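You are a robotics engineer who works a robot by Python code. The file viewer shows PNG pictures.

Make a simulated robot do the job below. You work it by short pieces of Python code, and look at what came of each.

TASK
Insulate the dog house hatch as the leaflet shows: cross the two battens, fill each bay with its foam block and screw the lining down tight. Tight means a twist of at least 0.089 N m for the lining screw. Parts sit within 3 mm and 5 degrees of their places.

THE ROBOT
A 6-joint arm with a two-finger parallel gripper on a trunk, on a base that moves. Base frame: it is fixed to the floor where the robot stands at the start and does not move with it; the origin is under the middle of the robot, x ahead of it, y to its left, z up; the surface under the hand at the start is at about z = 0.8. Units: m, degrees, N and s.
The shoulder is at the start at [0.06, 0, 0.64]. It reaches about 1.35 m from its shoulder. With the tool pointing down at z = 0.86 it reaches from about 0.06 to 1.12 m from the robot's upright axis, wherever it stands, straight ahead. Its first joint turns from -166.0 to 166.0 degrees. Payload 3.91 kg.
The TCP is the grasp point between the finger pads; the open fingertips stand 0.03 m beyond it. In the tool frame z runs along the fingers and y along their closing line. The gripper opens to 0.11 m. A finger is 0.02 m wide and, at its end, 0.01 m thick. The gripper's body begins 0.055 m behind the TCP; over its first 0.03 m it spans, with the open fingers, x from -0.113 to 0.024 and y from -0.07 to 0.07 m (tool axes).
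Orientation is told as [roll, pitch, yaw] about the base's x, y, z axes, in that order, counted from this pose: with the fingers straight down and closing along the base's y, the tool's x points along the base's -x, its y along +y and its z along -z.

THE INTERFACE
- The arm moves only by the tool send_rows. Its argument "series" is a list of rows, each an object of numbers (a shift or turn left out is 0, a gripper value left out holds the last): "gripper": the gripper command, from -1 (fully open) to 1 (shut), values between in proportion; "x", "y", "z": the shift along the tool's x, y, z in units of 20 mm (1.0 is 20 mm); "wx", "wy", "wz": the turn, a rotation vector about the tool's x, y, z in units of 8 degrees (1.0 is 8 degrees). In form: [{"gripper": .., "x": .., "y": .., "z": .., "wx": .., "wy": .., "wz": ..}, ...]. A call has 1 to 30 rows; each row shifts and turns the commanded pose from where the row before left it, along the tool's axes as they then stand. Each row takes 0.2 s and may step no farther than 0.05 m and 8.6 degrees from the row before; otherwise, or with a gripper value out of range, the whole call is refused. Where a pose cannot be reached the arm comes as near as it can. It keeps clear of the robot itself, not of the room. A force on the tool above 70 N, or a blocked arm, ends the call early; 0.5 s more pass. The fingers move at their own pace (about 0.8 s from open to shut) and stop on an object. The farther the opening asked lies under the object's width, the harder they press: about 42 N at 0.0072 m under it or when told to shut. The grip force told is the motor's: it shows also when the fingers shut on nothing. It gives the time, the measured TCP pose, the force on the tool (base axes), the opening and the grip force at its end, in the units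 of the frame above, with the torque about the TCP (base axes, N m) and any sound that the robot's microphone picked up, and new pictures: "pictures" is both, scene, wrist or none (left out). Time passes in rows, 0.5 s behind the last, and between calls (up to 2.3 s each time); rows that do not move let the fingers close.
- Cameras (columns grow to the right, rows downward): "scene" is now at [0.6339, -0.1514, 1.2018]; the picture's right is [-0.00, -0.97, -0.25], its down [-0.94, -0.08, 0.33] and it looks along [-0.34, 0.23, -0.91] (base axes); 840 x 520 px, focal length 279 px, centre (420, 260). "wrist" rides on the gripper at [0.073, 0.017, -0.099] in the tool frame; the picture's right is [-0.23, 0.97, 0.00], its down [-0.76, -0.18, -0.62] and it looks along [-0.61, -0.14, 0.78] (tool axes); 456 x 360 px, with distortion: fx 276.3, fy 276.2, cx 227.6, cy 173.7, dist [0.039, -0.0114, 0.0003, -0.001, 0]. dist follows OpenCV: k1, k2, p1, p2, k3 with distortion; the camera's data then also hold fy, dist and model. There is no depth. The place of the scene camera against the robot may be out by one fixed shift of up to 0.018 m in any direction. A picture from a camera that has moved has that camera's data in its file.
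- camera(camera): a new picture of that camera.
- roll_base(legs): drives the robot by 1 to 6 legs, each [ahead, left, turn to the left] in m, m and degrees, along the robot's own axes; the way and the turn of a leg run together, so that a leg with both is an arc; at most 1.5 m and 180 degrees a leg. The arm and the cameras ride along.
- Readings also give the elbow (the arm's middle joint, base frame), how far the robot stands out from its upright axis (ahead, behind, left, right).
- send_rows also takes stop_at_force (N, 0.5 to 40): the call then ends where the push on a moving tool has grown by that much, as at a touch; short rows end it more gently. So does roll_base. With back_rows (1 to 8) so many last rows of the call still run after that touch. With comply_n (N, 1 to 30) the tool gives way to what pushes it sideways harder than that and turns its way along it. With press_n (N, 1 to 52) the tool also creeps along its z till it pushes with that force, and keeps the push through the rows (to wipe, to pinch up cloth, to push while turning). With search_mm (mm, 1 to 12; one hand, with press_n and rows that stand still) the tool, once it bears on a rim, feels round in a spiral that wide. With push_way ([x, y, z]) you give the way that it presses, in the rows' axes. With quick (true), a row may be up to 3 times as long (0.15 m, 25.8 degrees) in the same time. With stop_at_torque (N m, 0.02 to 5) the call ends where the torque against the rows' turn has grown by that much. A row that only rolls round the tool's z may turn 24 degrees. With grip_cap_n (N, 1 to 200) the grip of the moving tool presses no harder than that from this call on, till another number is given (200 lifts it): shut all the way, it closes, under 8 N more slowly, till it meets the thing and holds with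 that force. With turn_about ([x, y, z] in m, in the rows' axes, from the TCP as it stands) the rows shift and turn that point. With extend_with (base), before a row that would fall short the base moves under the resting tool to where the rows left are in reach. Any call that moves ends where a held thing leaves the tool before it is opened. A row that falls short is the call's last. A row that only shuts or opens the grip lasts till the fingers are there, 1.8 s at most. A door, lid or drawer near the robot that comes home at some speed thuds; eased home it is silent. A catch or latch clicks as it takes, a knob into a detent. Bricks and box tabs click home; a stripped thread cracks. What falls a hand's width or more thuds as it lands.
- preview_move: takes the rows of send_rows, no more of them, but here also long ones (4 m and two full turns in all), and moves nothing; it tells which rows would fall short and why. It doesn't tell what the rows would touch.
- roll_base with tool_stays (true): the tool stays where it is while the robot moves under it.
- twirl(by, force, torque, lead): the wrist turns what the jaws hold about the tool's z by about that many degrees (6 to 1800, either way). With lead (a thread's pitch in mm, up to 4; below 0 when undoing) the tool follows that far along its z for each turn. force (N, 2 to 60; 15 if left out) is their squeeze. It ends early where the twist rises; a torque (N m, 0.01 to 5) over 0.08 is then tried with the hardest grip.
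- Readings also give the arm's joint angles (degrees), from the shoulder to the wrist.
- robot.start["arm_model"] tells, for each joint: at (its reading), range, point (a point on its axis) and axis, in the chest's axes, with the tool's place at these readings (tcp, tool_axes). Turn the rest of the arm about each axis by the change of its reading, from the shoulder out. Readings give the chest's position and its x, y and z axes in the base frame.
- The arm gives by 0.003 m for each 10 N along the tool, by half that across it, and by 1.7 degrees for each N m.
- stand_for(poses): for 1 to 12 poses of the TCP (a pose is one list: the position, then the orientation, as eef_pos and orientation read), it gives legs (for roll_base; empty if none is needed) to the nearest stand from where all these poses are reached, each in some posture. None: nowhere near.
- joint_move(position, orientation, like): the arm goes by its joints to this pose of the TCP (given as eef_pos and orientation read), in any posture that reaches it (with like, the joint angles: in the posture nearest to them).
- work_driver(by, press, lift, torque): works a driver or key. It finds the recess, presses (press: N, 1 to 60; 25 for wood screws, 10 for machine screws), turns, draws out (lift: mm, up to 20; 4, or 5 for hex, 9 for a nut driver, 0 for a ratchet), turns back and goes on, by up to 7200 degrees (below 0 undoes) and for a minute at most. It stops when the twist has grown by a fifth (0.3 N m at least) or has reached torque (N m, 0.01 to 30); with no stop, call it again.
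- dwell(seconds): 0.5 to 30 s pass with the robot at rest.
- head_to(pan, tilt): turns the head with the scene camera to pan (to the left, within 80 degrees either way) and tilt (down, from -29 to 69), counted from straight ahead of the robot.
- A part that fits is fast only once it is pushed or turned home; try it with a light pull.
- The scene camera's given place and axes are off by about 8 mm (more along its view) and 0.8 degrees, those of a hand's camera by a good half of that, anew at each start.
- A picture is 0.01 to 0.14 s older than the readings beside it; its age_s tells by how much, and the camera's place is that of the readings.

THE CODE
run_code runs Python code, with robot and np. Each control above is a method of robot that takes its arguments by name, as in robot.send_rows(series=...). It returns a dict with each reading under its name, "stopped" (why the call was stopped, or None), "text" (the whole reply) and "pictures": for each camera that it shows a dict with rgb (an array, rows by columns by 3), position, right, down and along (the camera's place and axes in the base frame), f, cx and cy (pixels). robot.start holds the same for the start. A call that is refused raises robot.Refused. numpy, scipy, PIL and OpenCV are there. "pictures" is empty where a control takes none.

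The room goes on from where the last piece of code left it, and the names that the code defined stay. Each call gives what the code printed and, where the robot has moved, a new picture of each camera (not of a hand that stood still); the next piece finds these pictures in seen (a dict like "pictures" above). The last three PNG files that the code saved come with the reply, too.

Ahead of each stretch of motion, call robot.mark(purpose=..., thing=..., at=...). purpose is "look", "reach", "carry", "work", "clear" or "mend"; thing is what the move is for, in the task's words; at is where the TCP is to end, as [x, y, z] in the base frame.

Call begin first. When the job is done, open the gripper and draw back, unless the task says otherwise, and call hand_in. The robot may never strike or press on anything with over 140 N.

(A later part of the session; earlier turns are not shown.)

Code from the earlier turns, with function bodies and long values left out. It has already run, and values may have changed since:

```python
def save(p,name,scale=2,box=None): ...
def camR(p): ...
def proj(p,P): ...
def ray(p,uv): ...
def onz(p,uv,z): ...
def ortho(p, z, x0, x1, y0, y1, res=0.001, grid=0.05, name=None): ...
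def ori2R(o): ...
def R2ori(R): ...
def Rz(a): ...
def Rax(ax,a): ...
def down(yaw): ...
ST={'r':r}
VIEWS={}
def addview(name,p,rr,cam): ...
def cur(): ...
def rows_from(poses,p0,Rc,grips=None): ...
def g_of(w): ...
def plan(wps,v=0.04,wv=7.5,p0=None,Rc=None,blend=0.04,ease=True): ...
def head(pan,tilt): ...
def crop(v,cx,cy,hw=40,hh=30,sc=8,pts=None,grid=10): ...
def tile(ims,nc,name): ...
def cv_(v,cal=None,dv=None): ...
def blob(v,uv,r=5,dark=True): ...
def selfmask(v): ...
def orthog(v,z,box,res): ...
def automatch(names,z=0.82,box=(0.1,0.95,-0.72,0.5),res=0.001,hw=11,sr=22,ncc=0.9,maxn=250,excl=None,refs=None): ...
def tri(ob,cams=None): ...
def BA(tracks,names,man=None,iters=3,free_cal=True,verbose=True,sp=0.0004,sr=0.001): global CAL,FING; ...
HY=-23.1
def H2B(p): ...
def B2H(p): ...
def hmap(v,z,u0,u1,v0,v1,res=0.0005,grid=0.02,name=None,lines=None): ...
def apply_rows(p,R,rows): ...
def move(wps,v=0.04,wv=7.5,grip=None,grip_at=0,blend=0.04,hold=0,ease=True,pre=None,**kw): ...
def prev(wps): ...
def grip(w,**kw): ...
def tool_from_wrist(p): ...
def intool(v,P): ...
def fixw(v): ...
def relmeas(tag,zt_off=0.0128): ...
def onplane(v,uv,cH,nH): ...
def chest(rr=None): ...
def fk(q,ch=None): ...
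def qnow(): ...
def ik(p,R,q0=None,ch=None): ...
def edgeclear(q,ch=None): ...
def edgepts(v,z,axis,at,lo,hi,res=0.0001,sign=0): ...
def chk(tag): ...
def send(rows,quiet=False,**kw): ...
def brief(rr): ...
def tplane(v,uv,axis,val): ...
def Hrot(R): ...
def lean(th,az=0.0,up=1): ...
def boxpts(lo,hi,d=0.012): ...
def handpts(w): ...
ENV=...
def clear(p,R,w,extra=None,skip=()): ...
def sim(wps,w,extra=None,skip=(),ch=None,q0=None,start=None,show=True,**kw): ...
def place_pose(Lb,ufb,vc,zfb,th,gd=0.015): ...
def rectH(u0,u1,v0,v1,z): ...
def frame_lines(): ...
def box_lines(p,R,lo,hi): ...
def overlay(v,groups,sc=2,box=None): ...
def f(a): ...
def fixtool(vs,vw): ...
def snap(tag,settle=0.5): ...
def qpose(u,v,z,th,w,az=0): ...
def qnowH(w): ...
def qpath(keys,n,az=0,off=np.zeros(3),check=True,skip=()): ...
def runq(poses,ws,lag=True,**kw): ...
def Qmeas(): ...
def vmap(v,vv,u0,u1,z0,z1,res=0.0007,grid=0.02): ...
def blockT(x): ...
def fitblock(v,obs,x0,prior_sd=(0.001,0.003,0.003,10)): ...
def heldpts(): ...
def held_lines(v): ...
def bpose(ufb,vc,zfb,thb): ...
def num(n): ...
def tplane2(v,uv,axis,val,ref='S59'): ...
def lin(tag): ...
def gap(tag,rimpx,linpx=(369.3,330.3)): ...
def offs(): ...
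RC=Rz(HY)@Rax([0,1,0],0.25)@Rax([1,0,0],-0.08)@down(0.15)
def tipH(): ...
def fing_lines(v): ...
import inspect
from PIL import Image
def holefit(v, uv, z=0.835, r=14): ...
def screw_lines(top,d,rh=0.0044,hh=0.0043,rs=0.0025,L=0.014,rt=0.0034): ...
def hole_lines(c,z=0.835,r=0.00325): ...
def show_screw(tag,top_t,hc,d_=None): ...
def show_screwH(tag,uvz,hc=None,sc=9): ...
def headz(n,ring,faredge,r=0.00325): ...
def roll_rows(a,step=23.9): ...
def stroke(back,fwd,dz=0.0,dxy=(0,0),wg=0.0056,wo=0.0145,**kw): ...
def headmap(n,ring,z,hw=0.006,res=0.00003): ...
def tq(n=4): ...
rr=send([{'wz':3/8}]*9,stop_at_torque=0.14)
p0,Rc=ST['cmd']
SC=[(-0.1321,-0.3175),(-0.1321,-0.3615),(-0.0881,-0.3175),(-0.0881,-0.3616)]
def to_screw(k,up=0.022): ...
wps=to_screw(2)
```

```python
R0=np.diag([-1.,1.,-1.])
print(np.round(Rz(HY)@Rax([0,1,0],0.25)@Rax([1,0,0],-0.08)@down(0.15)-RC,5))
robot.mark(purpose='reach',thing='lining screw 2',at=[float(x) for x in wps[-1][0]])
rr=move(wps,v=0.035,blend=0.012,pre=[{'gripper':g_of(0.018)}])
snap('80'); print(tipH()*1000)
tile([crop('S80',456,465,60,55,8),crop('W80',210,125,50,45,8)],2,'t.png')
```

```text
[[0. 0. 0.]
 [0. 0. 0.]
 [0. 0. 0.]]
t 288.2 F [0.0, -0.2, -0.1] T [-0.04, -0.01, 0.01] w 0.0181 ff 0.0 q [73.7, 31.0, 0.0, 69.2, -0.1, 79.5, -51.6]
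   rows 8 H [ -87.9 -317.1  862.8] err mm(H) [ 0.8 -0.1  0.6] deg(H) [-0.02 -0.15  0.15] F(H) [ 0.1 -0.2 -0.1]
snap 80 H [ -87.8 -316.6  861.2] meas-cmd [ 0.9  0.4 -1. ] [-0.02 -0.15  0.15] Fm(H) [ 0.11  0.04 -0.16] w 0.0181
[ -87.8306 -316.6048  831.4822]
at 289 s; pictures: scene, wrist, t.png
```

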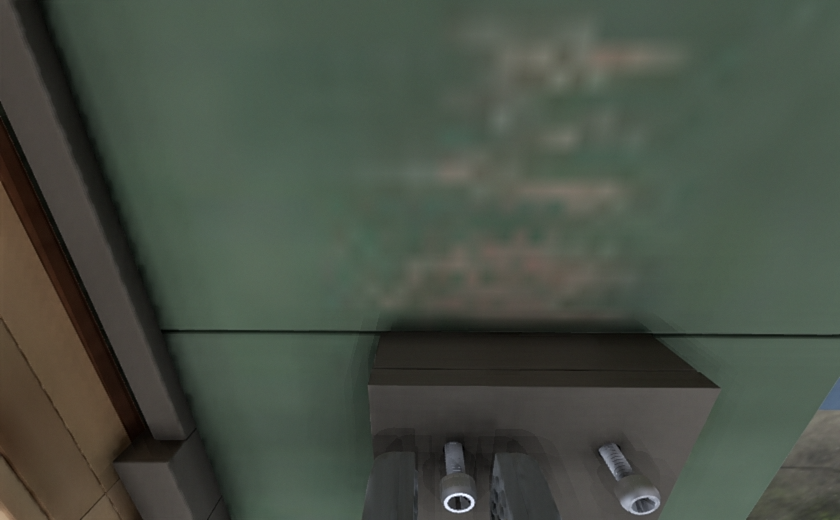

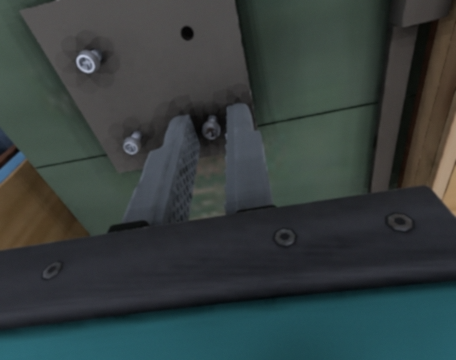

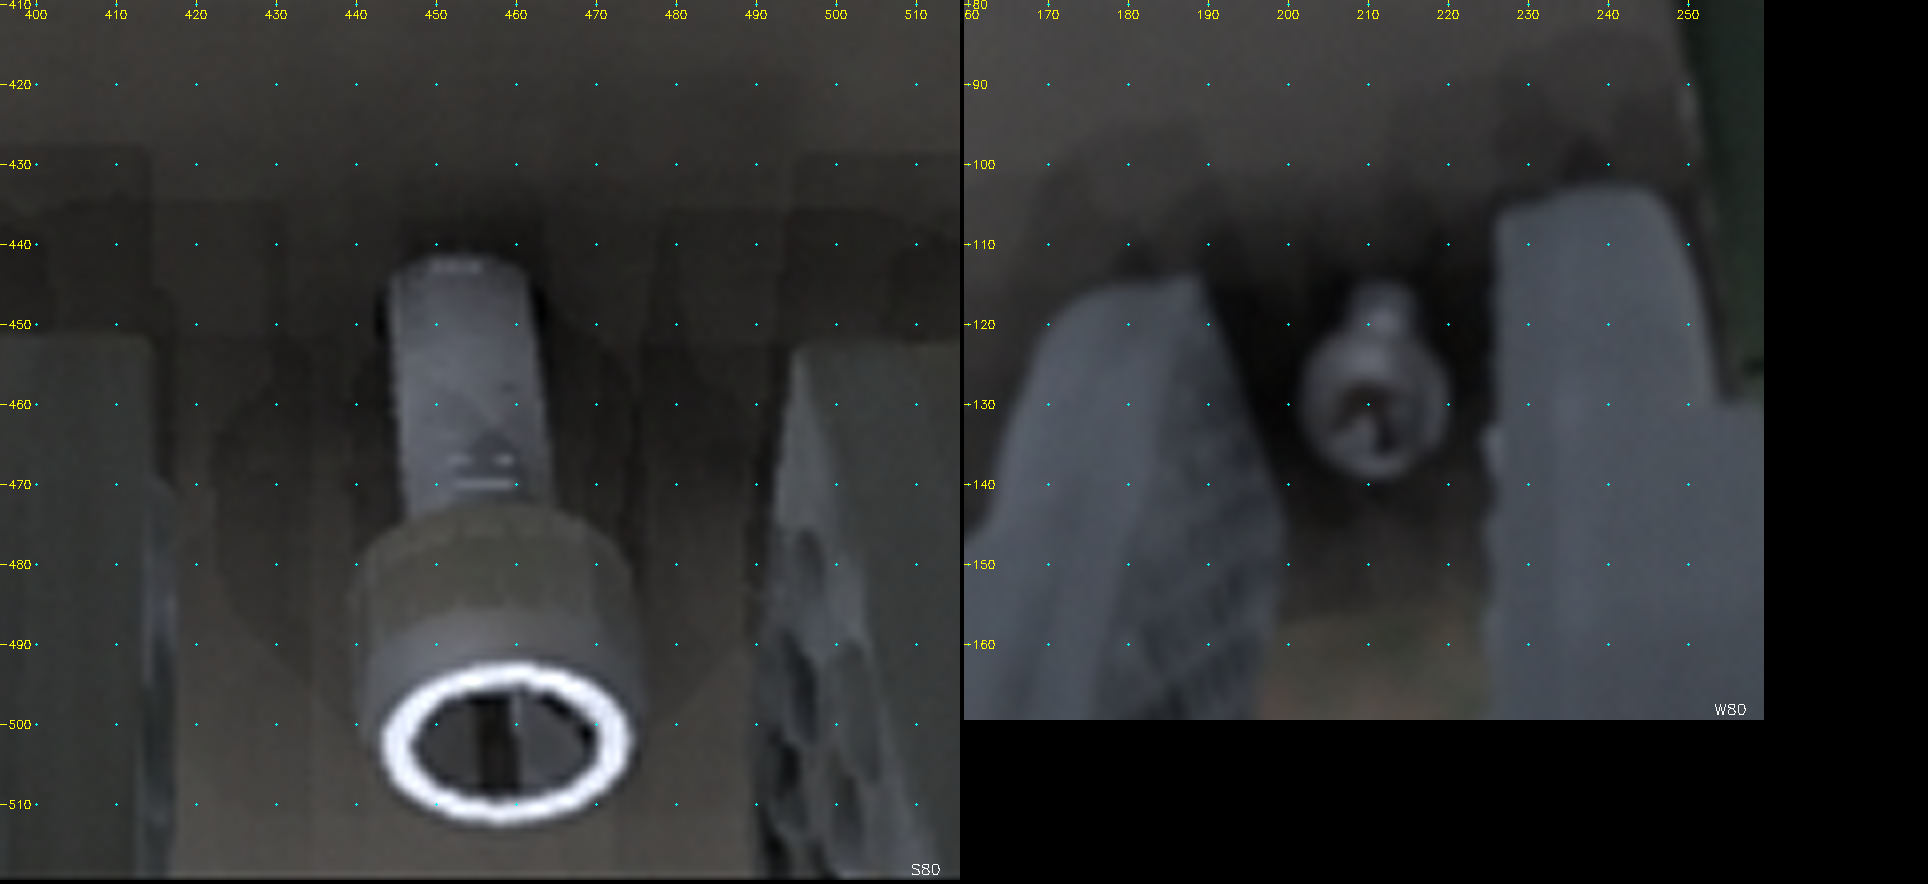

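```python
P=tri({'S80':(458.7,502.3),'W80':(210.8,133.0)}); e=intool('S80',P); print(e*1000)
HOLES={'FR':(0.1316,-0.1801),'FL':(0.1309,0.1816),'NR':(-0.1303,-0.1806),'NL':(-0.1305,0.1813)}
def roll_for(hole,q6=-155.0):
    # tool yaw (H) that puts the last joint at q6 over this hole
    p=H2B([*HOLES[hole],0.885]); q,_=ik(p,RC,qnow(),None)
    return q[-1]-q6,q
for h in HOLES: print(h,roll_for(h))
def to_hole(hole,yaw,tipz=0.843,start=None):
    p0,Rc=start or ST['cmd']; h0=B2H(p0); c=HOLES[hole]; Rn=RC@Rz(-yaw)
    return [(H2B([h0[0],h0[1],h0[2]+0.042]),Rc),(H2B([c[0],c[1],0.905]),Rn),(H2B([c[0],c[1],tipz+0.0425]),Rn)]
yw=roll_for('FL')[0]
wps=to_hole('FL',yw); q=sim(wps,0.008,v=0.045,wv=8.0,blend=0.015)
```

```text
[-0.4205 -0.7423 23.7181]
FR (np.float64(119.24029044739116), array([ 57.9866,  39.177 ,  53.2101,  -0.3179,  87.5208, -35.7597]))
FL (np.float64(140.745569263694), array([ 36.5473,  21.5023,  81.9535,  -0.3412,  76.5768, -14.2544]))
NR (np.float64(107.72363947100249), array([ 69.5693,  17.4275,  87.7509,  -0.3015,  74.6672, -47.2764]))
NL (np.float64(134.1105482851253), array([ 43.2233,  -2.2149, 112.091 ,  -0.3534,  70.1174, -20.8895]))
rows 21 max joint step 5.9 q end [  37.   21.   82.   -0.   77. -155.] min|q5| 77.0 edge 0.29 [((19.4, 3.0), ('finger', 'rimF')), ((19.4, 3.0), ('finger', 'rimL')), ((20.3, 3.0), ('wcam', 'leaf4')), ((20.5, 3.0), ('finger', 'lid')), ((22.8, 1.96), ('wcam', 'leaf2'))]
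at 289 s; pictures: none, as the robot has not moved
```

```python
for k in ENV:
    if 'leaf' in str(k): print(k,ENV[k] if isinstance(ENV,dict) else '')
for h in ('FL','FR','NL'):
    out=[]
    for a in range(0,360,15):
        cl=[c for c in clear(H2B([*HOLES[h],0.8653]),RC@Rz(-a),0.014,None,()) if c[1]!='finger'][:1]
        out.append((a,)+cl[0])
    print(h,sorted(out,key=lambda x:x[1])[:6])
```

```text
leaf1 ([0.205, -0.095, 0.8], [0.41, 0.1, 0.9])
leaf2 ([0.23, -0.095, 0.9], [0.41, 0.1, 1.0])
leaf3 ([0.26, -0.095, 1.0], [0.41, 0.1, 1.1])
leaf4 ([0.235, 0.1, 0.8], [0.45, 0.35, 0.95])
leaf5 ([0.275, 0.1, 0.95], [0.45, 0.35, 1.1])
FL [(330, -30.1, 'head', 'leaf4'), (30, -30.0, 'head', 'leaf4'), (15, -27.6, 'head', 'leaf4'), (345, -27.5, 'head', 'leaf4'), (315, -23.5, 'head', 'leaf4'), (45, -23.3, 'head', 'leaf4')]
FR [(15, -2.3, 'head', 'leaf2'), (60, 4.7, 'head', 'leaf2'), (30, 7.2, 'head', 'leaf2'), (75, 9.1, 'head', 'leaf2'), (45, 9.5, 'head', 'leaf2'), (240, 22.7, 'wcam', 'leaf2')]
NL [(15, 69.9, 'head', 'rack'), (60, 70.4, 'head', 'rack'), (30, 71.5, 'head', 'rack'), (75, 71.7, 'head', 'rack'), (45, 71.8, 'head', 'rack'), (0, 75.2, 'head', 'rack')]
at 289 s; pictures: none, as the robot has not moved
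```

```python
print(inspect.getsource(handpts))
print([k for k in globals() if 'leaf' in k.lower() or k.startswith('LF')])
for n in VIEWS:
    if n[0]=='S':
        V=VIEWS[n]; c=cv_(n); pts=H2B(np.array([[0.215,-0.09,0.8],[0.30,0.33,0.8],[0.3,-0.09,1.08],[0.38,0.33,1.08]]))
        uv=proj(c,pts); ok=[(0<a<840 and 0<b<520) for a,b in uv]
        if sum(ok)>=2: print(n,(B2H(c['position'])*1000).round(0),ok)
```

```text
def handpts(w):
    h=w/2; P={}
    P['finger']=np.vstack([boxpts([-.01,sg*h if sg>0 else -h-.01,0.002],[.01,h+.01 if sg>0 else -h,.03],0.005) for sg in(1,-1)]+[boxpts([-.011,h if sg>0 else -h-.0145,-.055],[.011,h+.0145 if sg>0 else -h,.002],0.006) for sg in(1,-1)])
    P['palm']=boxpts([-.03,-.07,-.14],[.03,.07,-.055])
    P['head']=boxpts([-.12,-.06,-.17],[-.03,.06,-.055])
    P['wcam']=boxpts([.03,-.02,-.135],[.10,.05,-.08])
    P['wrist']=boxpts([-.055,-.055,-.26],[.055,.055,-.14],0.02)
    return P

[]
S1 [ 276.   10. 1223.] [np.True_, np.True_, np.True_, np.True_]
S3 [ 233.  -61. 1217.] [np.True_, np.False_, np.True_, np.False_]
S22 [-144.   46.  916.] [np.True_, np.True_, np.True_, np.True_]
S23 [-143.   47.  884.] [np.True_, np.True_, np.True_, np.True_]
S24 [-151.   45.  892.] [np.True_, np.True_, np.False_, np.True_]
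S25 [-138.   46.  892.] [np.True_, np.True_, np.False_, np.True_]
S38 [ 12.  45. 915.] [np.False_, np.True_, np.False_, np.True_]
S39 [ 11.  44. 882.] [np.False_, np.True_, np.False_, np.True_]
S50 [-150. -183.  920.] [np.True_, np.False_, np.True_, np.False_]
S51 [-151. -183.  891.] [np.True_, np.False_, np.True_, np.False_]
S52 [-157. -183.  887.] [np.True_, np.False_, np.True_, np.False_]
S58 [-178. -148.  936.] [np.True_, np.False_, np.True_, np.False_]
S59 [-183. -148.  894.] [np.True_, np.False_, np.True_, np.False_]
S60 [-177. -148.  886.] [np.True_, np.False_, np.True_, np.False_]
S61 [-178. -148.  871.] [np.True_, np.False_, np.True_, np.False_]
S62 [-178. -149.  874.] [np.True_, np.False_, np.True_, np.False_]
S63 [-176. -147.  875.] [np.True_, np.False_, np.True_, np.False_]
at 289 s; pictures: none, as the robot has not moved
```

```python
for n,f in (('S1','a.png'),('S22','b.png'),('S50','c.png')):
    Image.fromarray(crop(n,420,260,420,260,2,grid=50)).save(f)
```

```text
at 289 s; pictures: a.png, b.png, c.png
```

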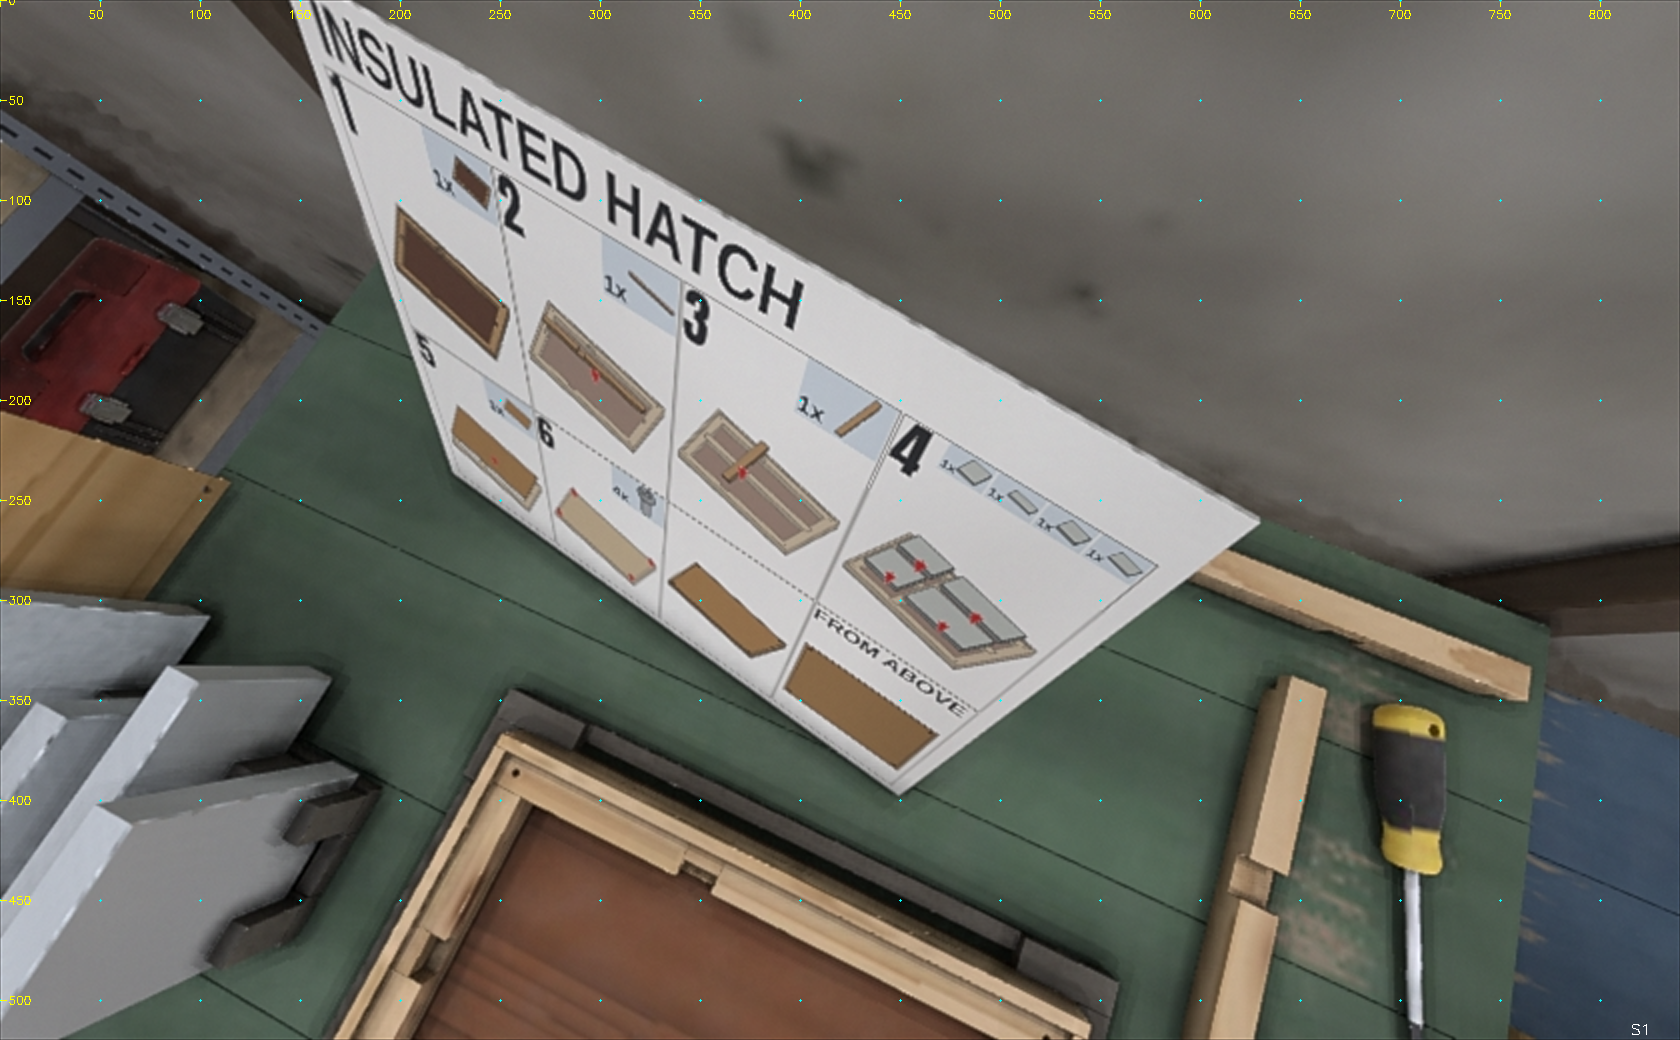

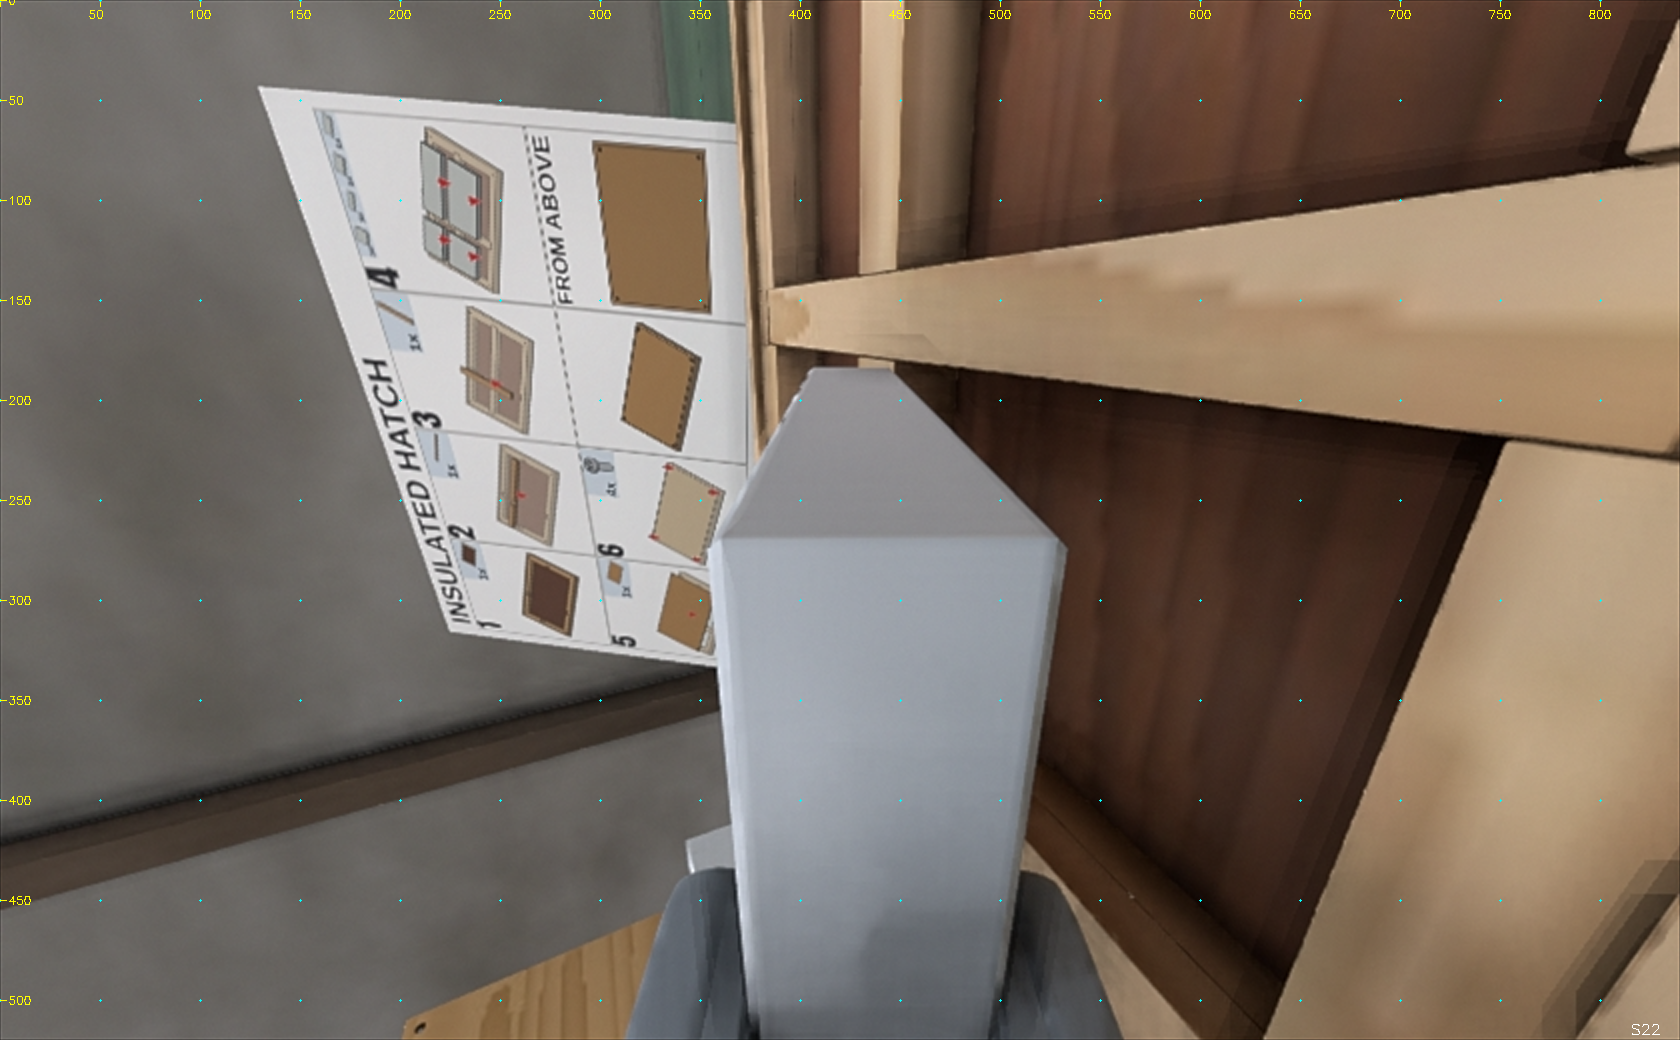

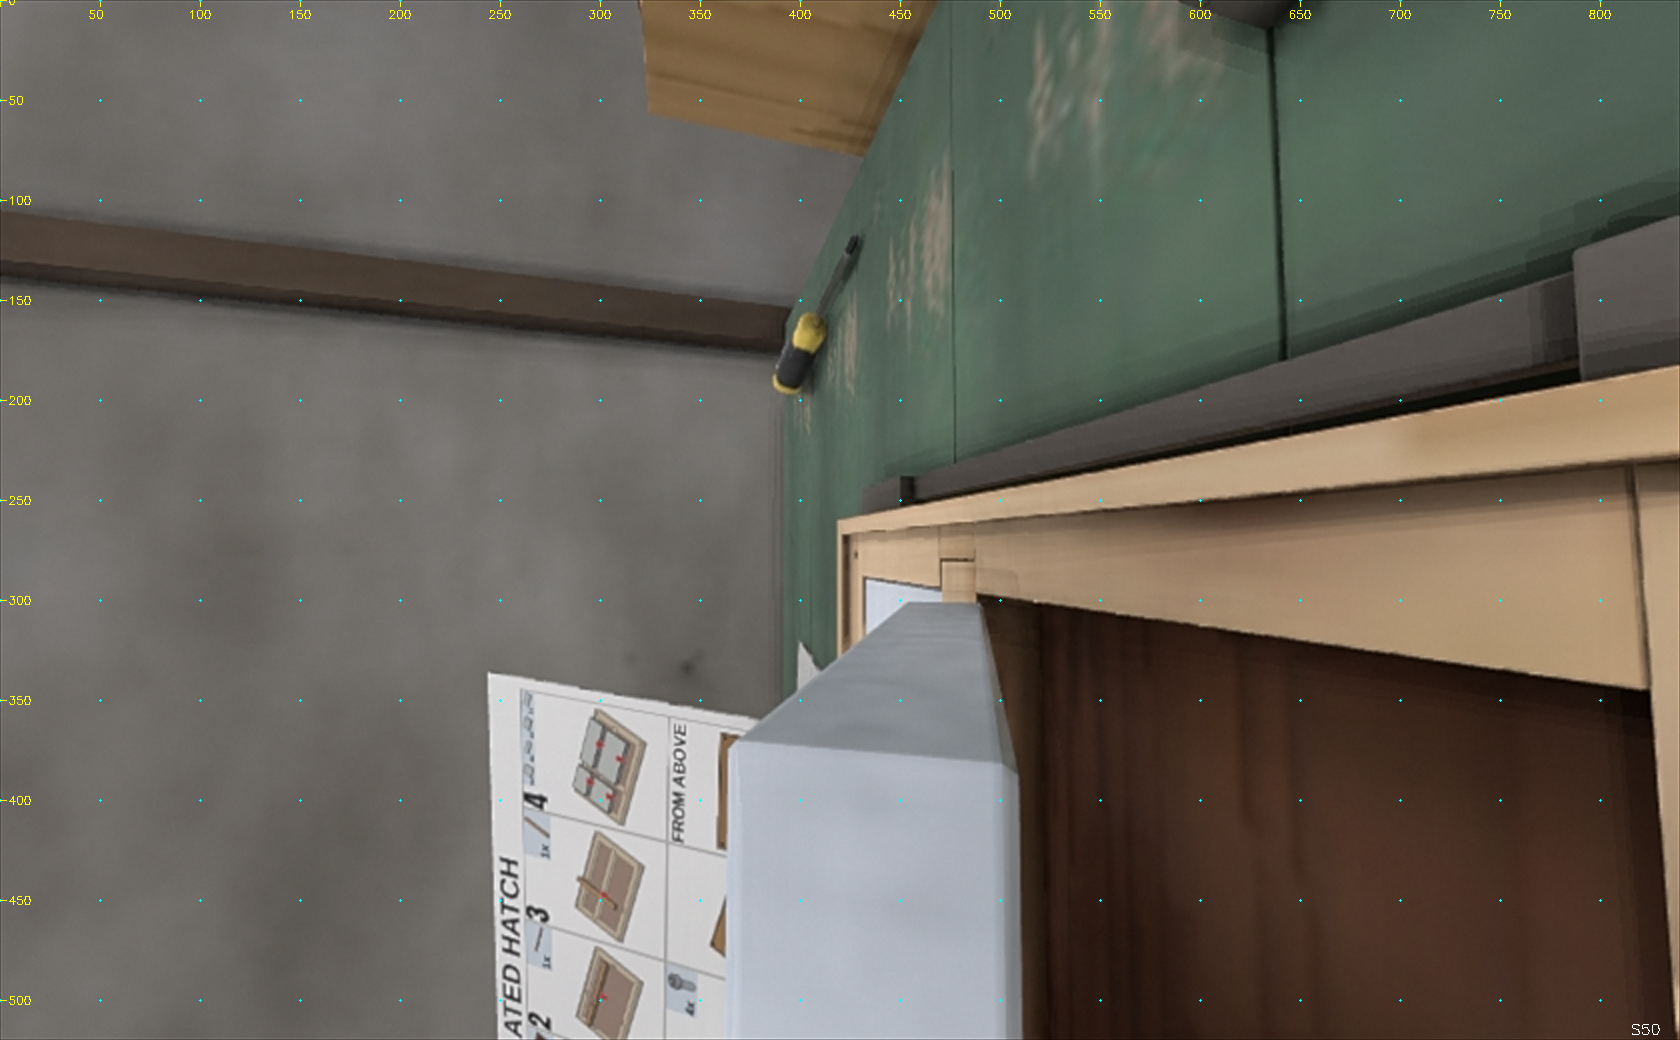

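```python
TR=B2H(tri({'S1':(630,260),'S22':(129.5,43),'S50':(244,336)})); TL=B2H(tri({'S1':(141,-17),'S22':(225,315.5)}))
BR=B2H(onz(cv_('S1'),np.array([[449,398]]),0.80)[0]); BL=B2H(onz(cv_('S1'),np.array([[226,236]]),0.80)[0])
TL2=TR+(BL-BR)
print(np.round([TR,TL,TL2,BR,BL],3))
s,t=np.meshgrid(np.linspace(0,1,60),np.linspace(0,1,40)); LP=BR+s.ravel()[:,None]*(BL-BR)+t.ravel()[:,None]*(TR-BR)
from scipy.spatial import cKDTree
LT=cKDTree(LP)
def leafclear(p,R,w=0.014):
    return min((LT.query(B2H(p+Q@R.T))[0].min(),k) for k,Q in handpts(w).items())
for h in ('FL','FR'):
    o=[(round(leafclear(H2B([*HOLES[h],0.8653]),RC@Rz(-a))[0]*1000),a) for a in range(0,360,10)]
    print(h,sorted(o)[:5])
```

```text
[[ 0.362 -0.084  1.065]
 [ 0.437  0.329  1.064]
 [ 0.44   0.335  1.065]
 [ 0.212 -0.058  0.8  ]
 [ 0.29   0.362  0.8  ]]
FL [(51, 10), (51, 20), (51, 320), (51, 330), (53, 310)]
FR [(48, 10), (49, 60), (49, 70), (51, 20), (57, 0)]
at 289 s; pictures: none, as the robot has not moved
```

```python
def pinch(e,ztop=0.0242):
    rr=send([{'x':e[0]/0.02,'y':e[1]/0.02,'z':(e[2]-ztop)/0.02},{'x':0.0},{'gripper':g_of(0.0040)}]); return rr
rr=pinch(e)
assert 0.0068<rr['gripper_width']<0.009, rr['gripper_width']
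wps=to_hole('FL',yw,0.843)
robot.mark(purpose='carry',thing='lining screw 2',at=[float(x) for x in H2B([*HOLES['FL'],0.870])])
rr=move(wps,v=0.045,wv=8.0,blend=0.015)
snap('81'); print(tipH()*1000)
tile([crop('S81',420,450,70,70,7),crop('W81',210,115,50,50,9)],2,'t.png')
```

```text
t 289.9 F [0.2, 0.4, 1.2] T [0.02, 0.01, 0.0] w 0.008 ff 31.5 q [73.6, 31.2, 0.0, 68.8, -0.2, 79.8, -51.6]
   > mean force: [0.01, -0.06, 0.3]
t 294.5 F [-0.6, -0.3, 0.1] T [0.01, 0.0, 0.02] w 0.008 ff 31.0 q [36.8, 21.1, 0.0, 82.3, -0.2, 76.5, -155.6]
   rows 21 H [131.  181.9 884. ] err mm(H) [ 0.1  0.3 -1.5] deg(H) [-0.01 -0.05  0.3 ] F(H) [-0.4 -0.5  0.1]
snap 81 H [130.  182.7 885.3] meas-cmd [-0.9  1.1 -0.2] [-0.01 -0.05  0.3 ] Fm(H) [-0.15 -0.46  0.08] w 0.008
[129.8566 182.6255 855.5675]
at 295 s; pictures: scene, wrist, t.png
```

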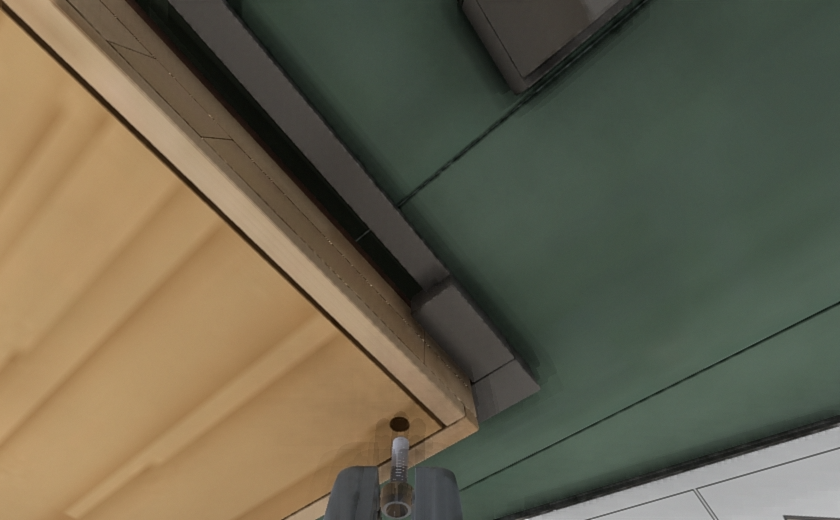

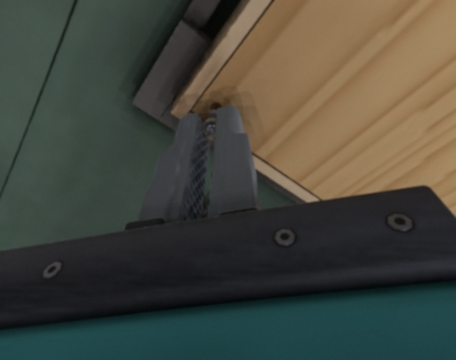

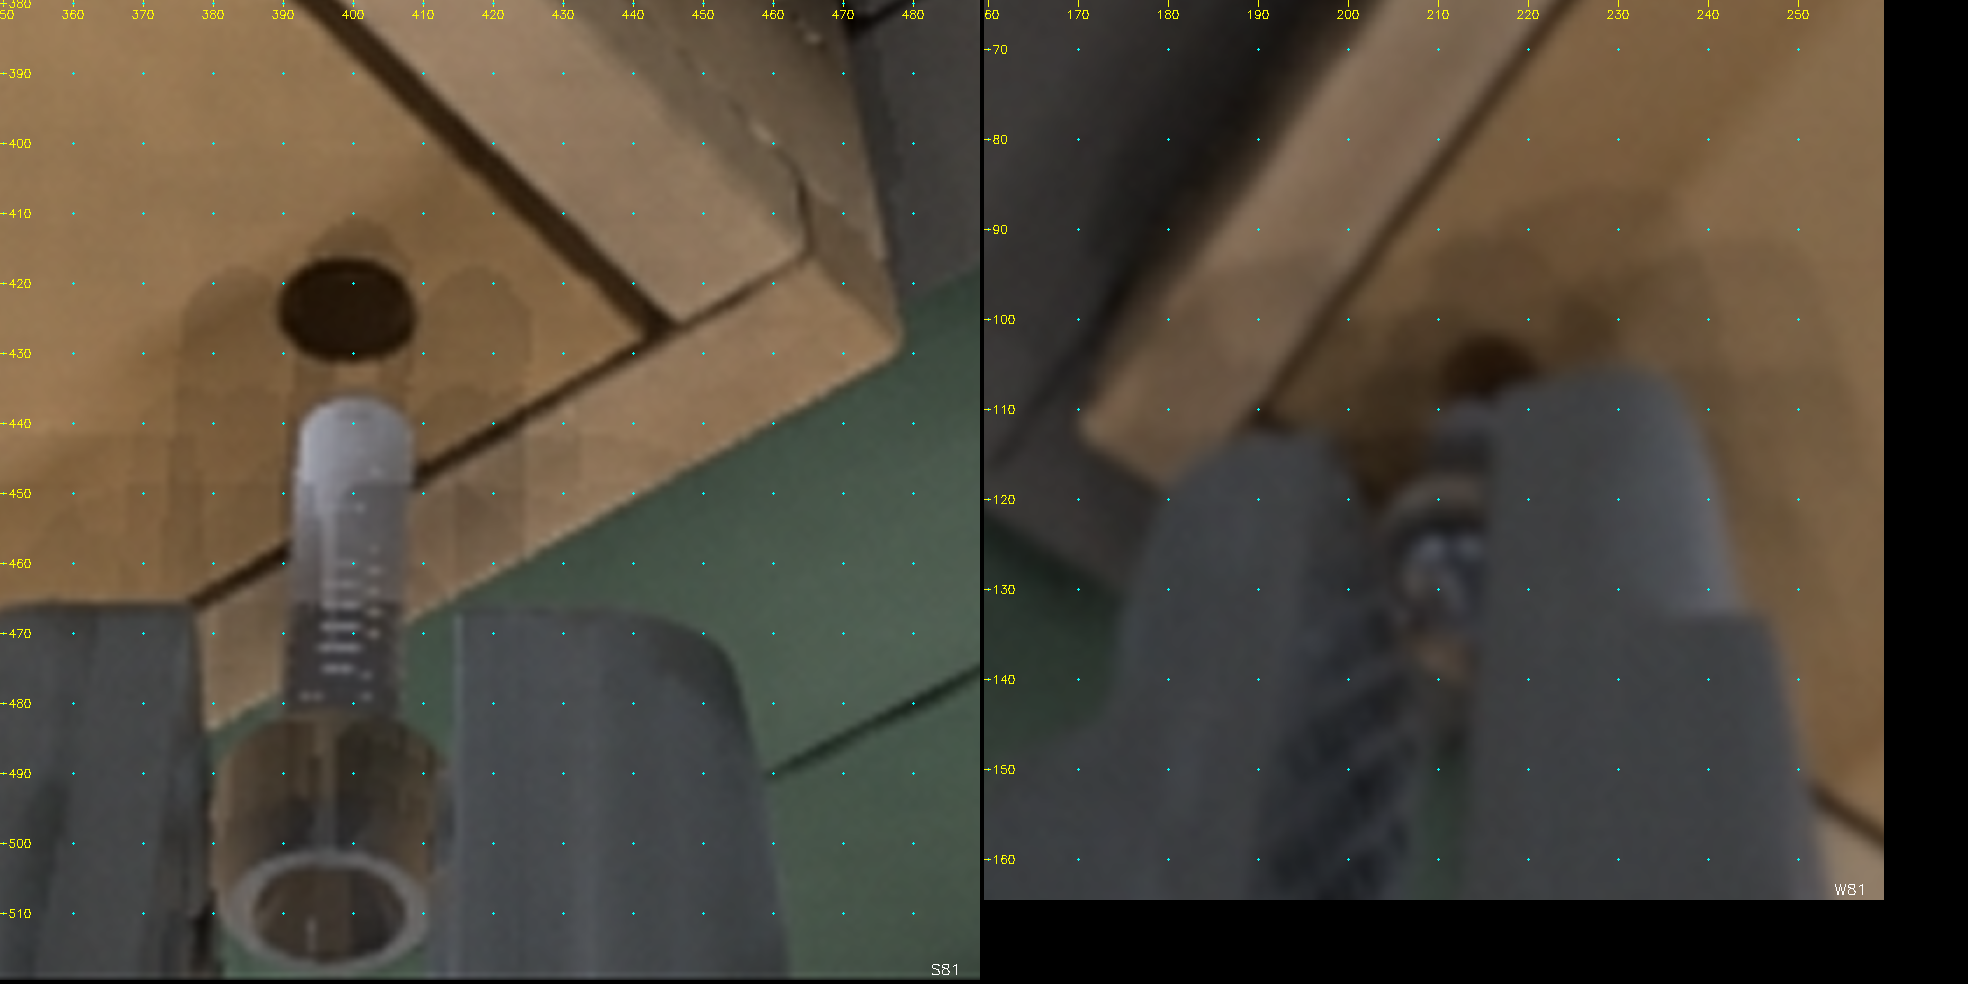

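```python
hf=holefit('S81',(399,423.7),r=12); print(hf)
print('hole tri',B2H(tri({'S81':hf[-1],'W81':(215.7,107.0)}))*1000)
Ptip=tri({'S81':(400.5,441.3),'W81':(213.8,113.0)}); Ptop=tri({'S81':(396,509.8),'W81':(211.5,130)})
print('tip',B2H(Ptip)*1000,intool('S81',Ptip)*1000,'top',B2H(Ptop)*1000,intool('S81',Ptop)*1000)
def show2(tag,top,tip,hc):
    d=(tip-top)/np.linalg.norm(tip-top); ims=[]
    for n,hw,hh,s in (('S'+tag,40,58,8),('W'+tag,25,30,14)):
        c=proj(cv_(n),top+d*0.012)[0]; x,y=int(c[0]),int(c[1])
        if n[0]=='S': y=min(y,520-hh)
        ims.append(overlay(n,[(screw_lines(top,d,rh=0.0044,hh=0.0042,rt=0.0036),(255,0,0)),(hole_lines(hc),(0,255,0))],s,(x-hw,y-hh,x+hw,y+hh)))
    tile(ims,2,'t.png')
show2('81',Ptop,Ptip,hf[0]/1000)
```

```text
(array([130.46, 180.97]), np.float64(6.83), 0.051, 40, (np.float64(398.92), np.float64(423.91)))
hole tri [129.9146 181.08   835.3362]
tip [130.2372 182.1107 841.7022] [ 0.6433  0.1143 43.5646] top [130.2677 182.6241 859.9152] [ 0.3137 -0.2413 25.3508]
at 295 s; pictures: t.png
```

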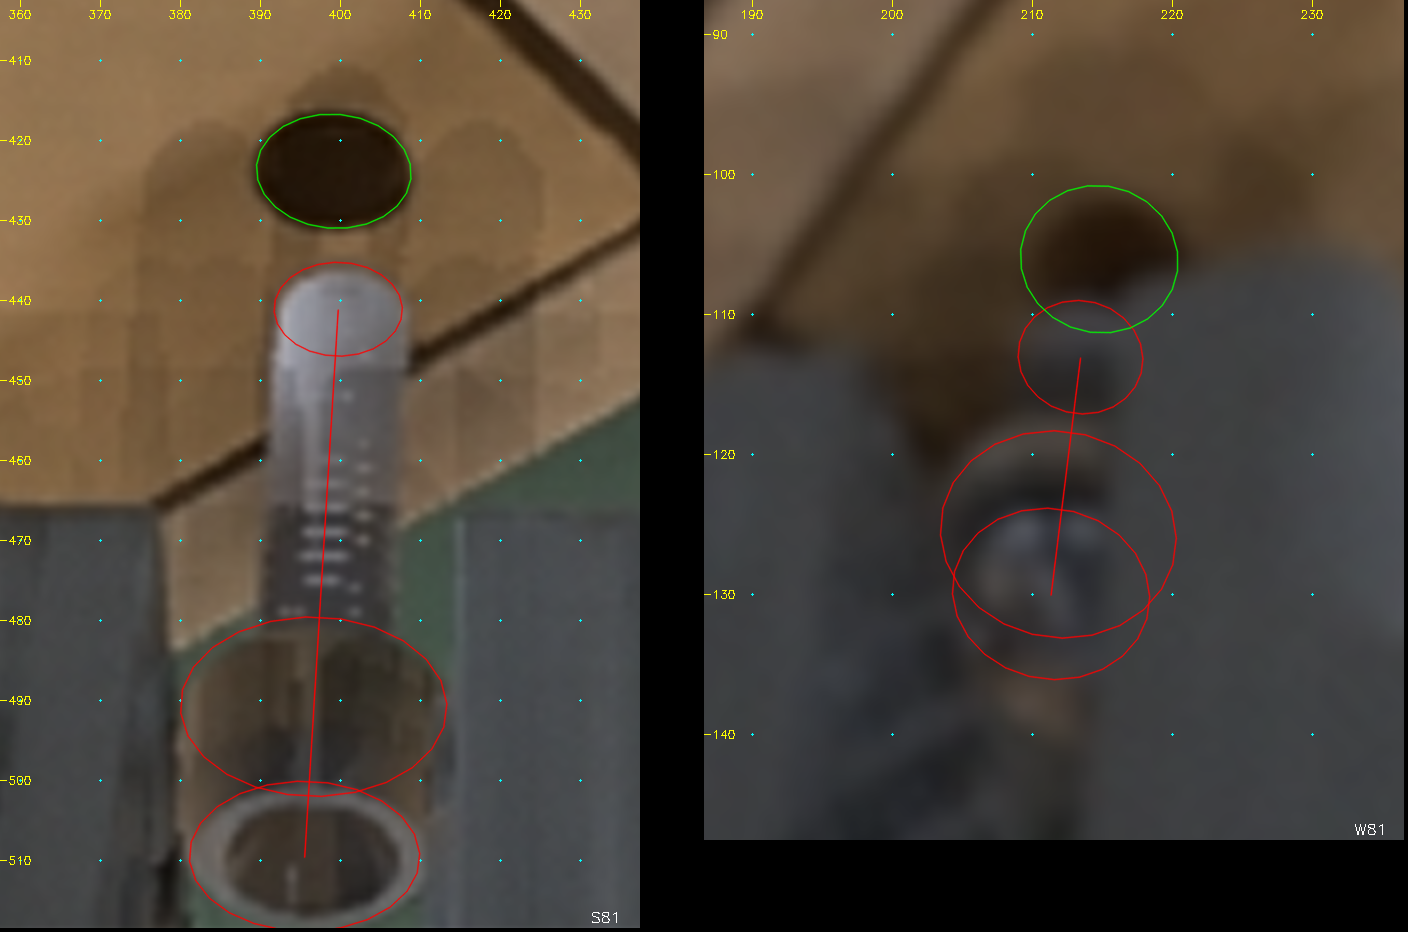

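```python
def insert(du,dv,h):
    p0,Rc=ST['cmd']; a=p0+Rz(HY)@np.array([du,dv,0])/1000
    ds=[min(3.0,h-2),h-1]+list(np.arange(h+0.5,h+8.6,1.15))
    poses=[(a-np.array([0,0,d/1000]),Rc) for d in ds]
    rr=send(rows_from(poses,p0,Rc,[None]*len(poses)),stop_at_force=4); return rr
rr=insert(0.0,-0.8,6.7)
snap('82'); print(tipH()*1000)
tile([crop('S82',400,465,60,55,8),crop('W82',210,125,50,45,8)],2,'t.png')
```

```text
t 297.6 F [-1.3, 0.1, -1.1] T [-0.02, 0.03, 0.01] w 0.008 ff 30.9 q [36.8, 21.3, 0.0, 83.3, -0.1, 75.2, -155.6]
   > stopped in row 10: the force on the tool changed by as much as was asked; the commanded pose now lies on the row's line, as far along as the tool got
snap 82 H [129.6 182.1 872.1] meas-cmd [-1.3  1.3  0.6] [-0.01 -0.05  0.3 ] Fm(H) [-2.03 -0.89 -1.3 ] w 0.008
[129.5308 182.0049 842.3764]
at 298 s; pictures: scene, wrist, t.png
```

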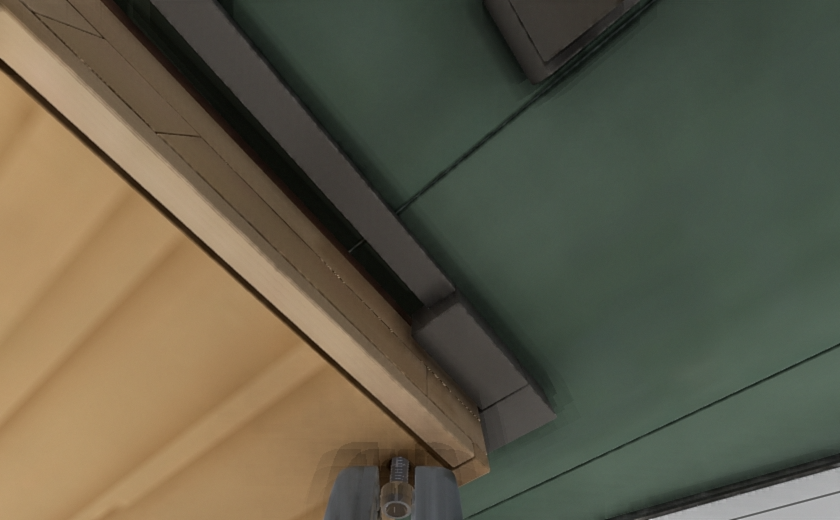

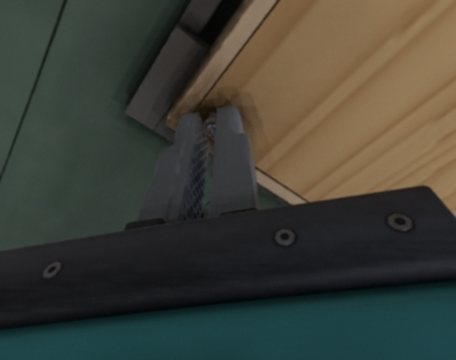

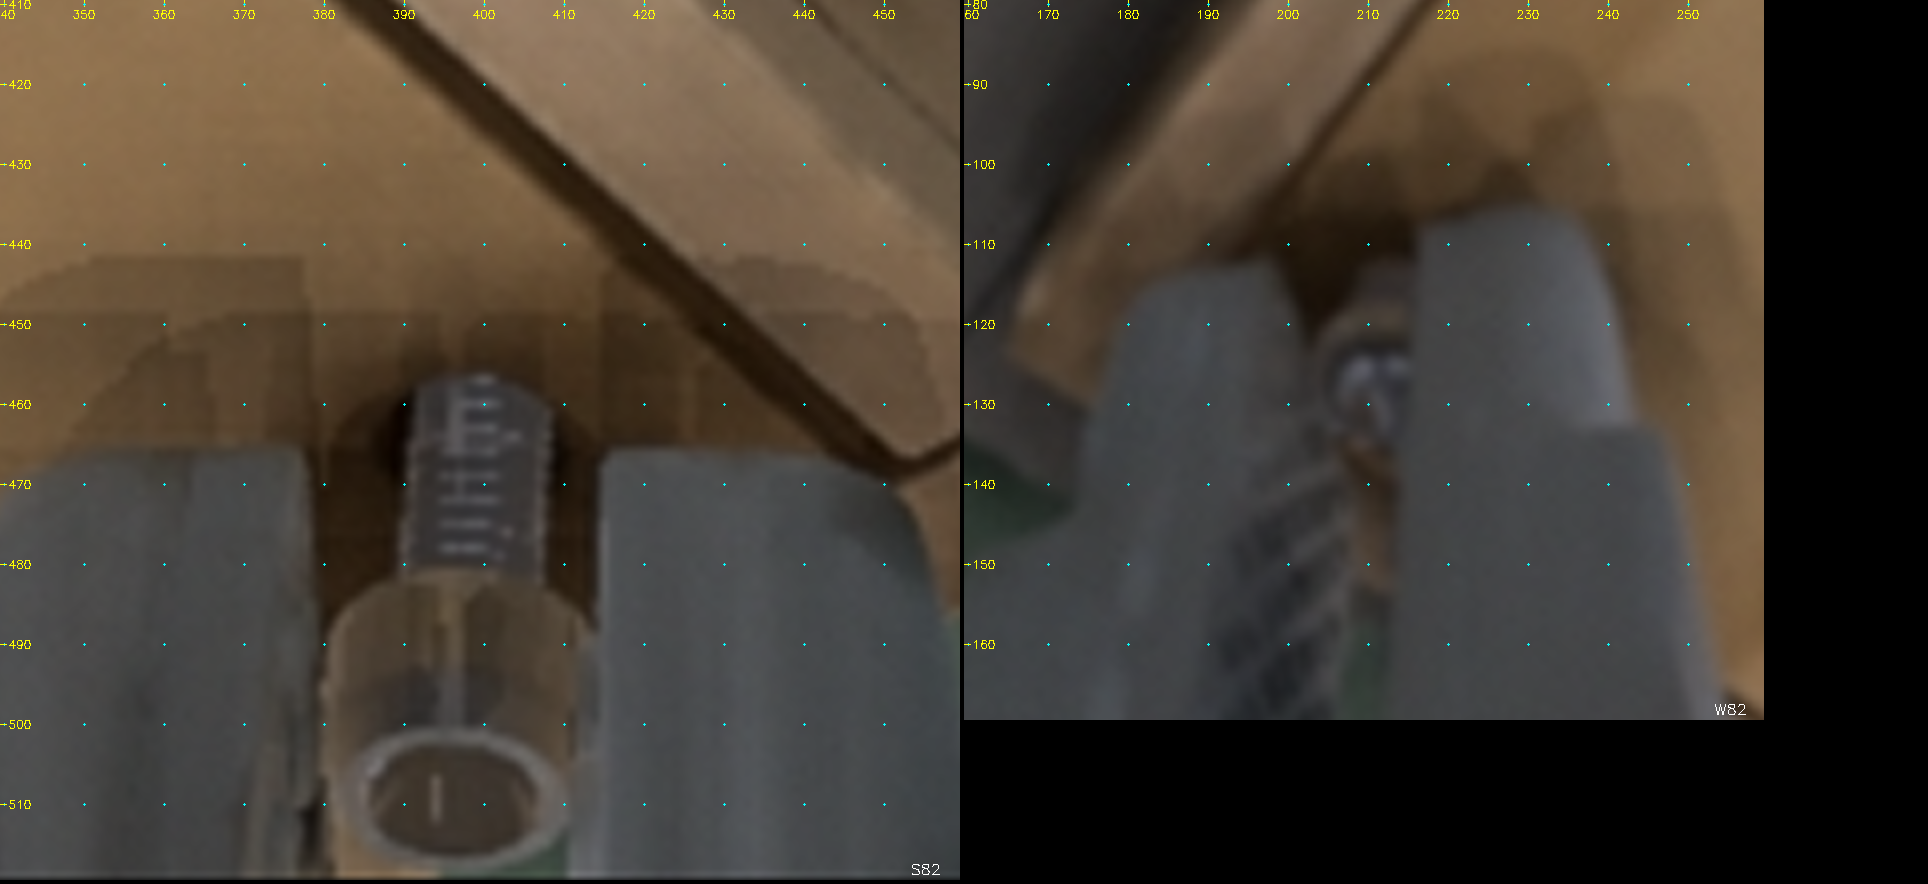

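```python
robot.mark(purpose='work',thing='lining screw 2',at=[float(x) for x in H2B([0.1302,0.1812,0.8654])])
def first_stroke(dH,dz,fwd=310):
    p0,Rc=ST['cmd']; dl=(Rz(HY)@np.array([dH[0],dH[1],0])/1000)@Rc
    return [{'x':dl[0]/0.02,'y':dl[1]/0.02,'z':dz/0.02,'gripper':g_of(0.0048)}]+roll_rows(fwd)+[{'x':0.0},{'gripper':g_of(0.0145)}]
rr=send(first_stroke((-0.2,-0.3),0.0011))
rr=send(stroke(310,310,0.0016))
snap('83'); print(tipH()*1000,np.degrees(ST['meas'][1][:,2]@Rz(HY))[:2])
tile([crop('S83',420,465,70,55,7),crop('W83',210,125,50,45,8)],2,'t.png')
```

```text
t 301.8 F [0.5, -0.2, 0.6] T [0.01, -0.01, -0.01] w 0.015 ff 0.0 q [36.8, 21.3, 0.0, 83.4, -0.2, 75.2, 154.7]
   > mean force: [-1.84, 0.62, -0.62]
t 308.7 F [0.3, -0.6, 0.8] T [-0.02, 0.02, 0.01] w 0.0149 ff 0.1 q [36.9, 21.2, 0.0, 83.6, -0.1, 74.9, 154.4]
   > mean force: [0.24, 0.28, -1.4]
snap 83 H [129.2 181.9 869.8] meas-cmd [-1.4  1.4  0.9] [ 0.04 -0.05  0.3 ] Fm(H) [ 0.23  0.08 -0.6 ] w 0.0149
[129.1452 181.9144 840.0508] [-0.1962 -0.0388]
at 309 s; pictures: scene, wrist, t.png
```

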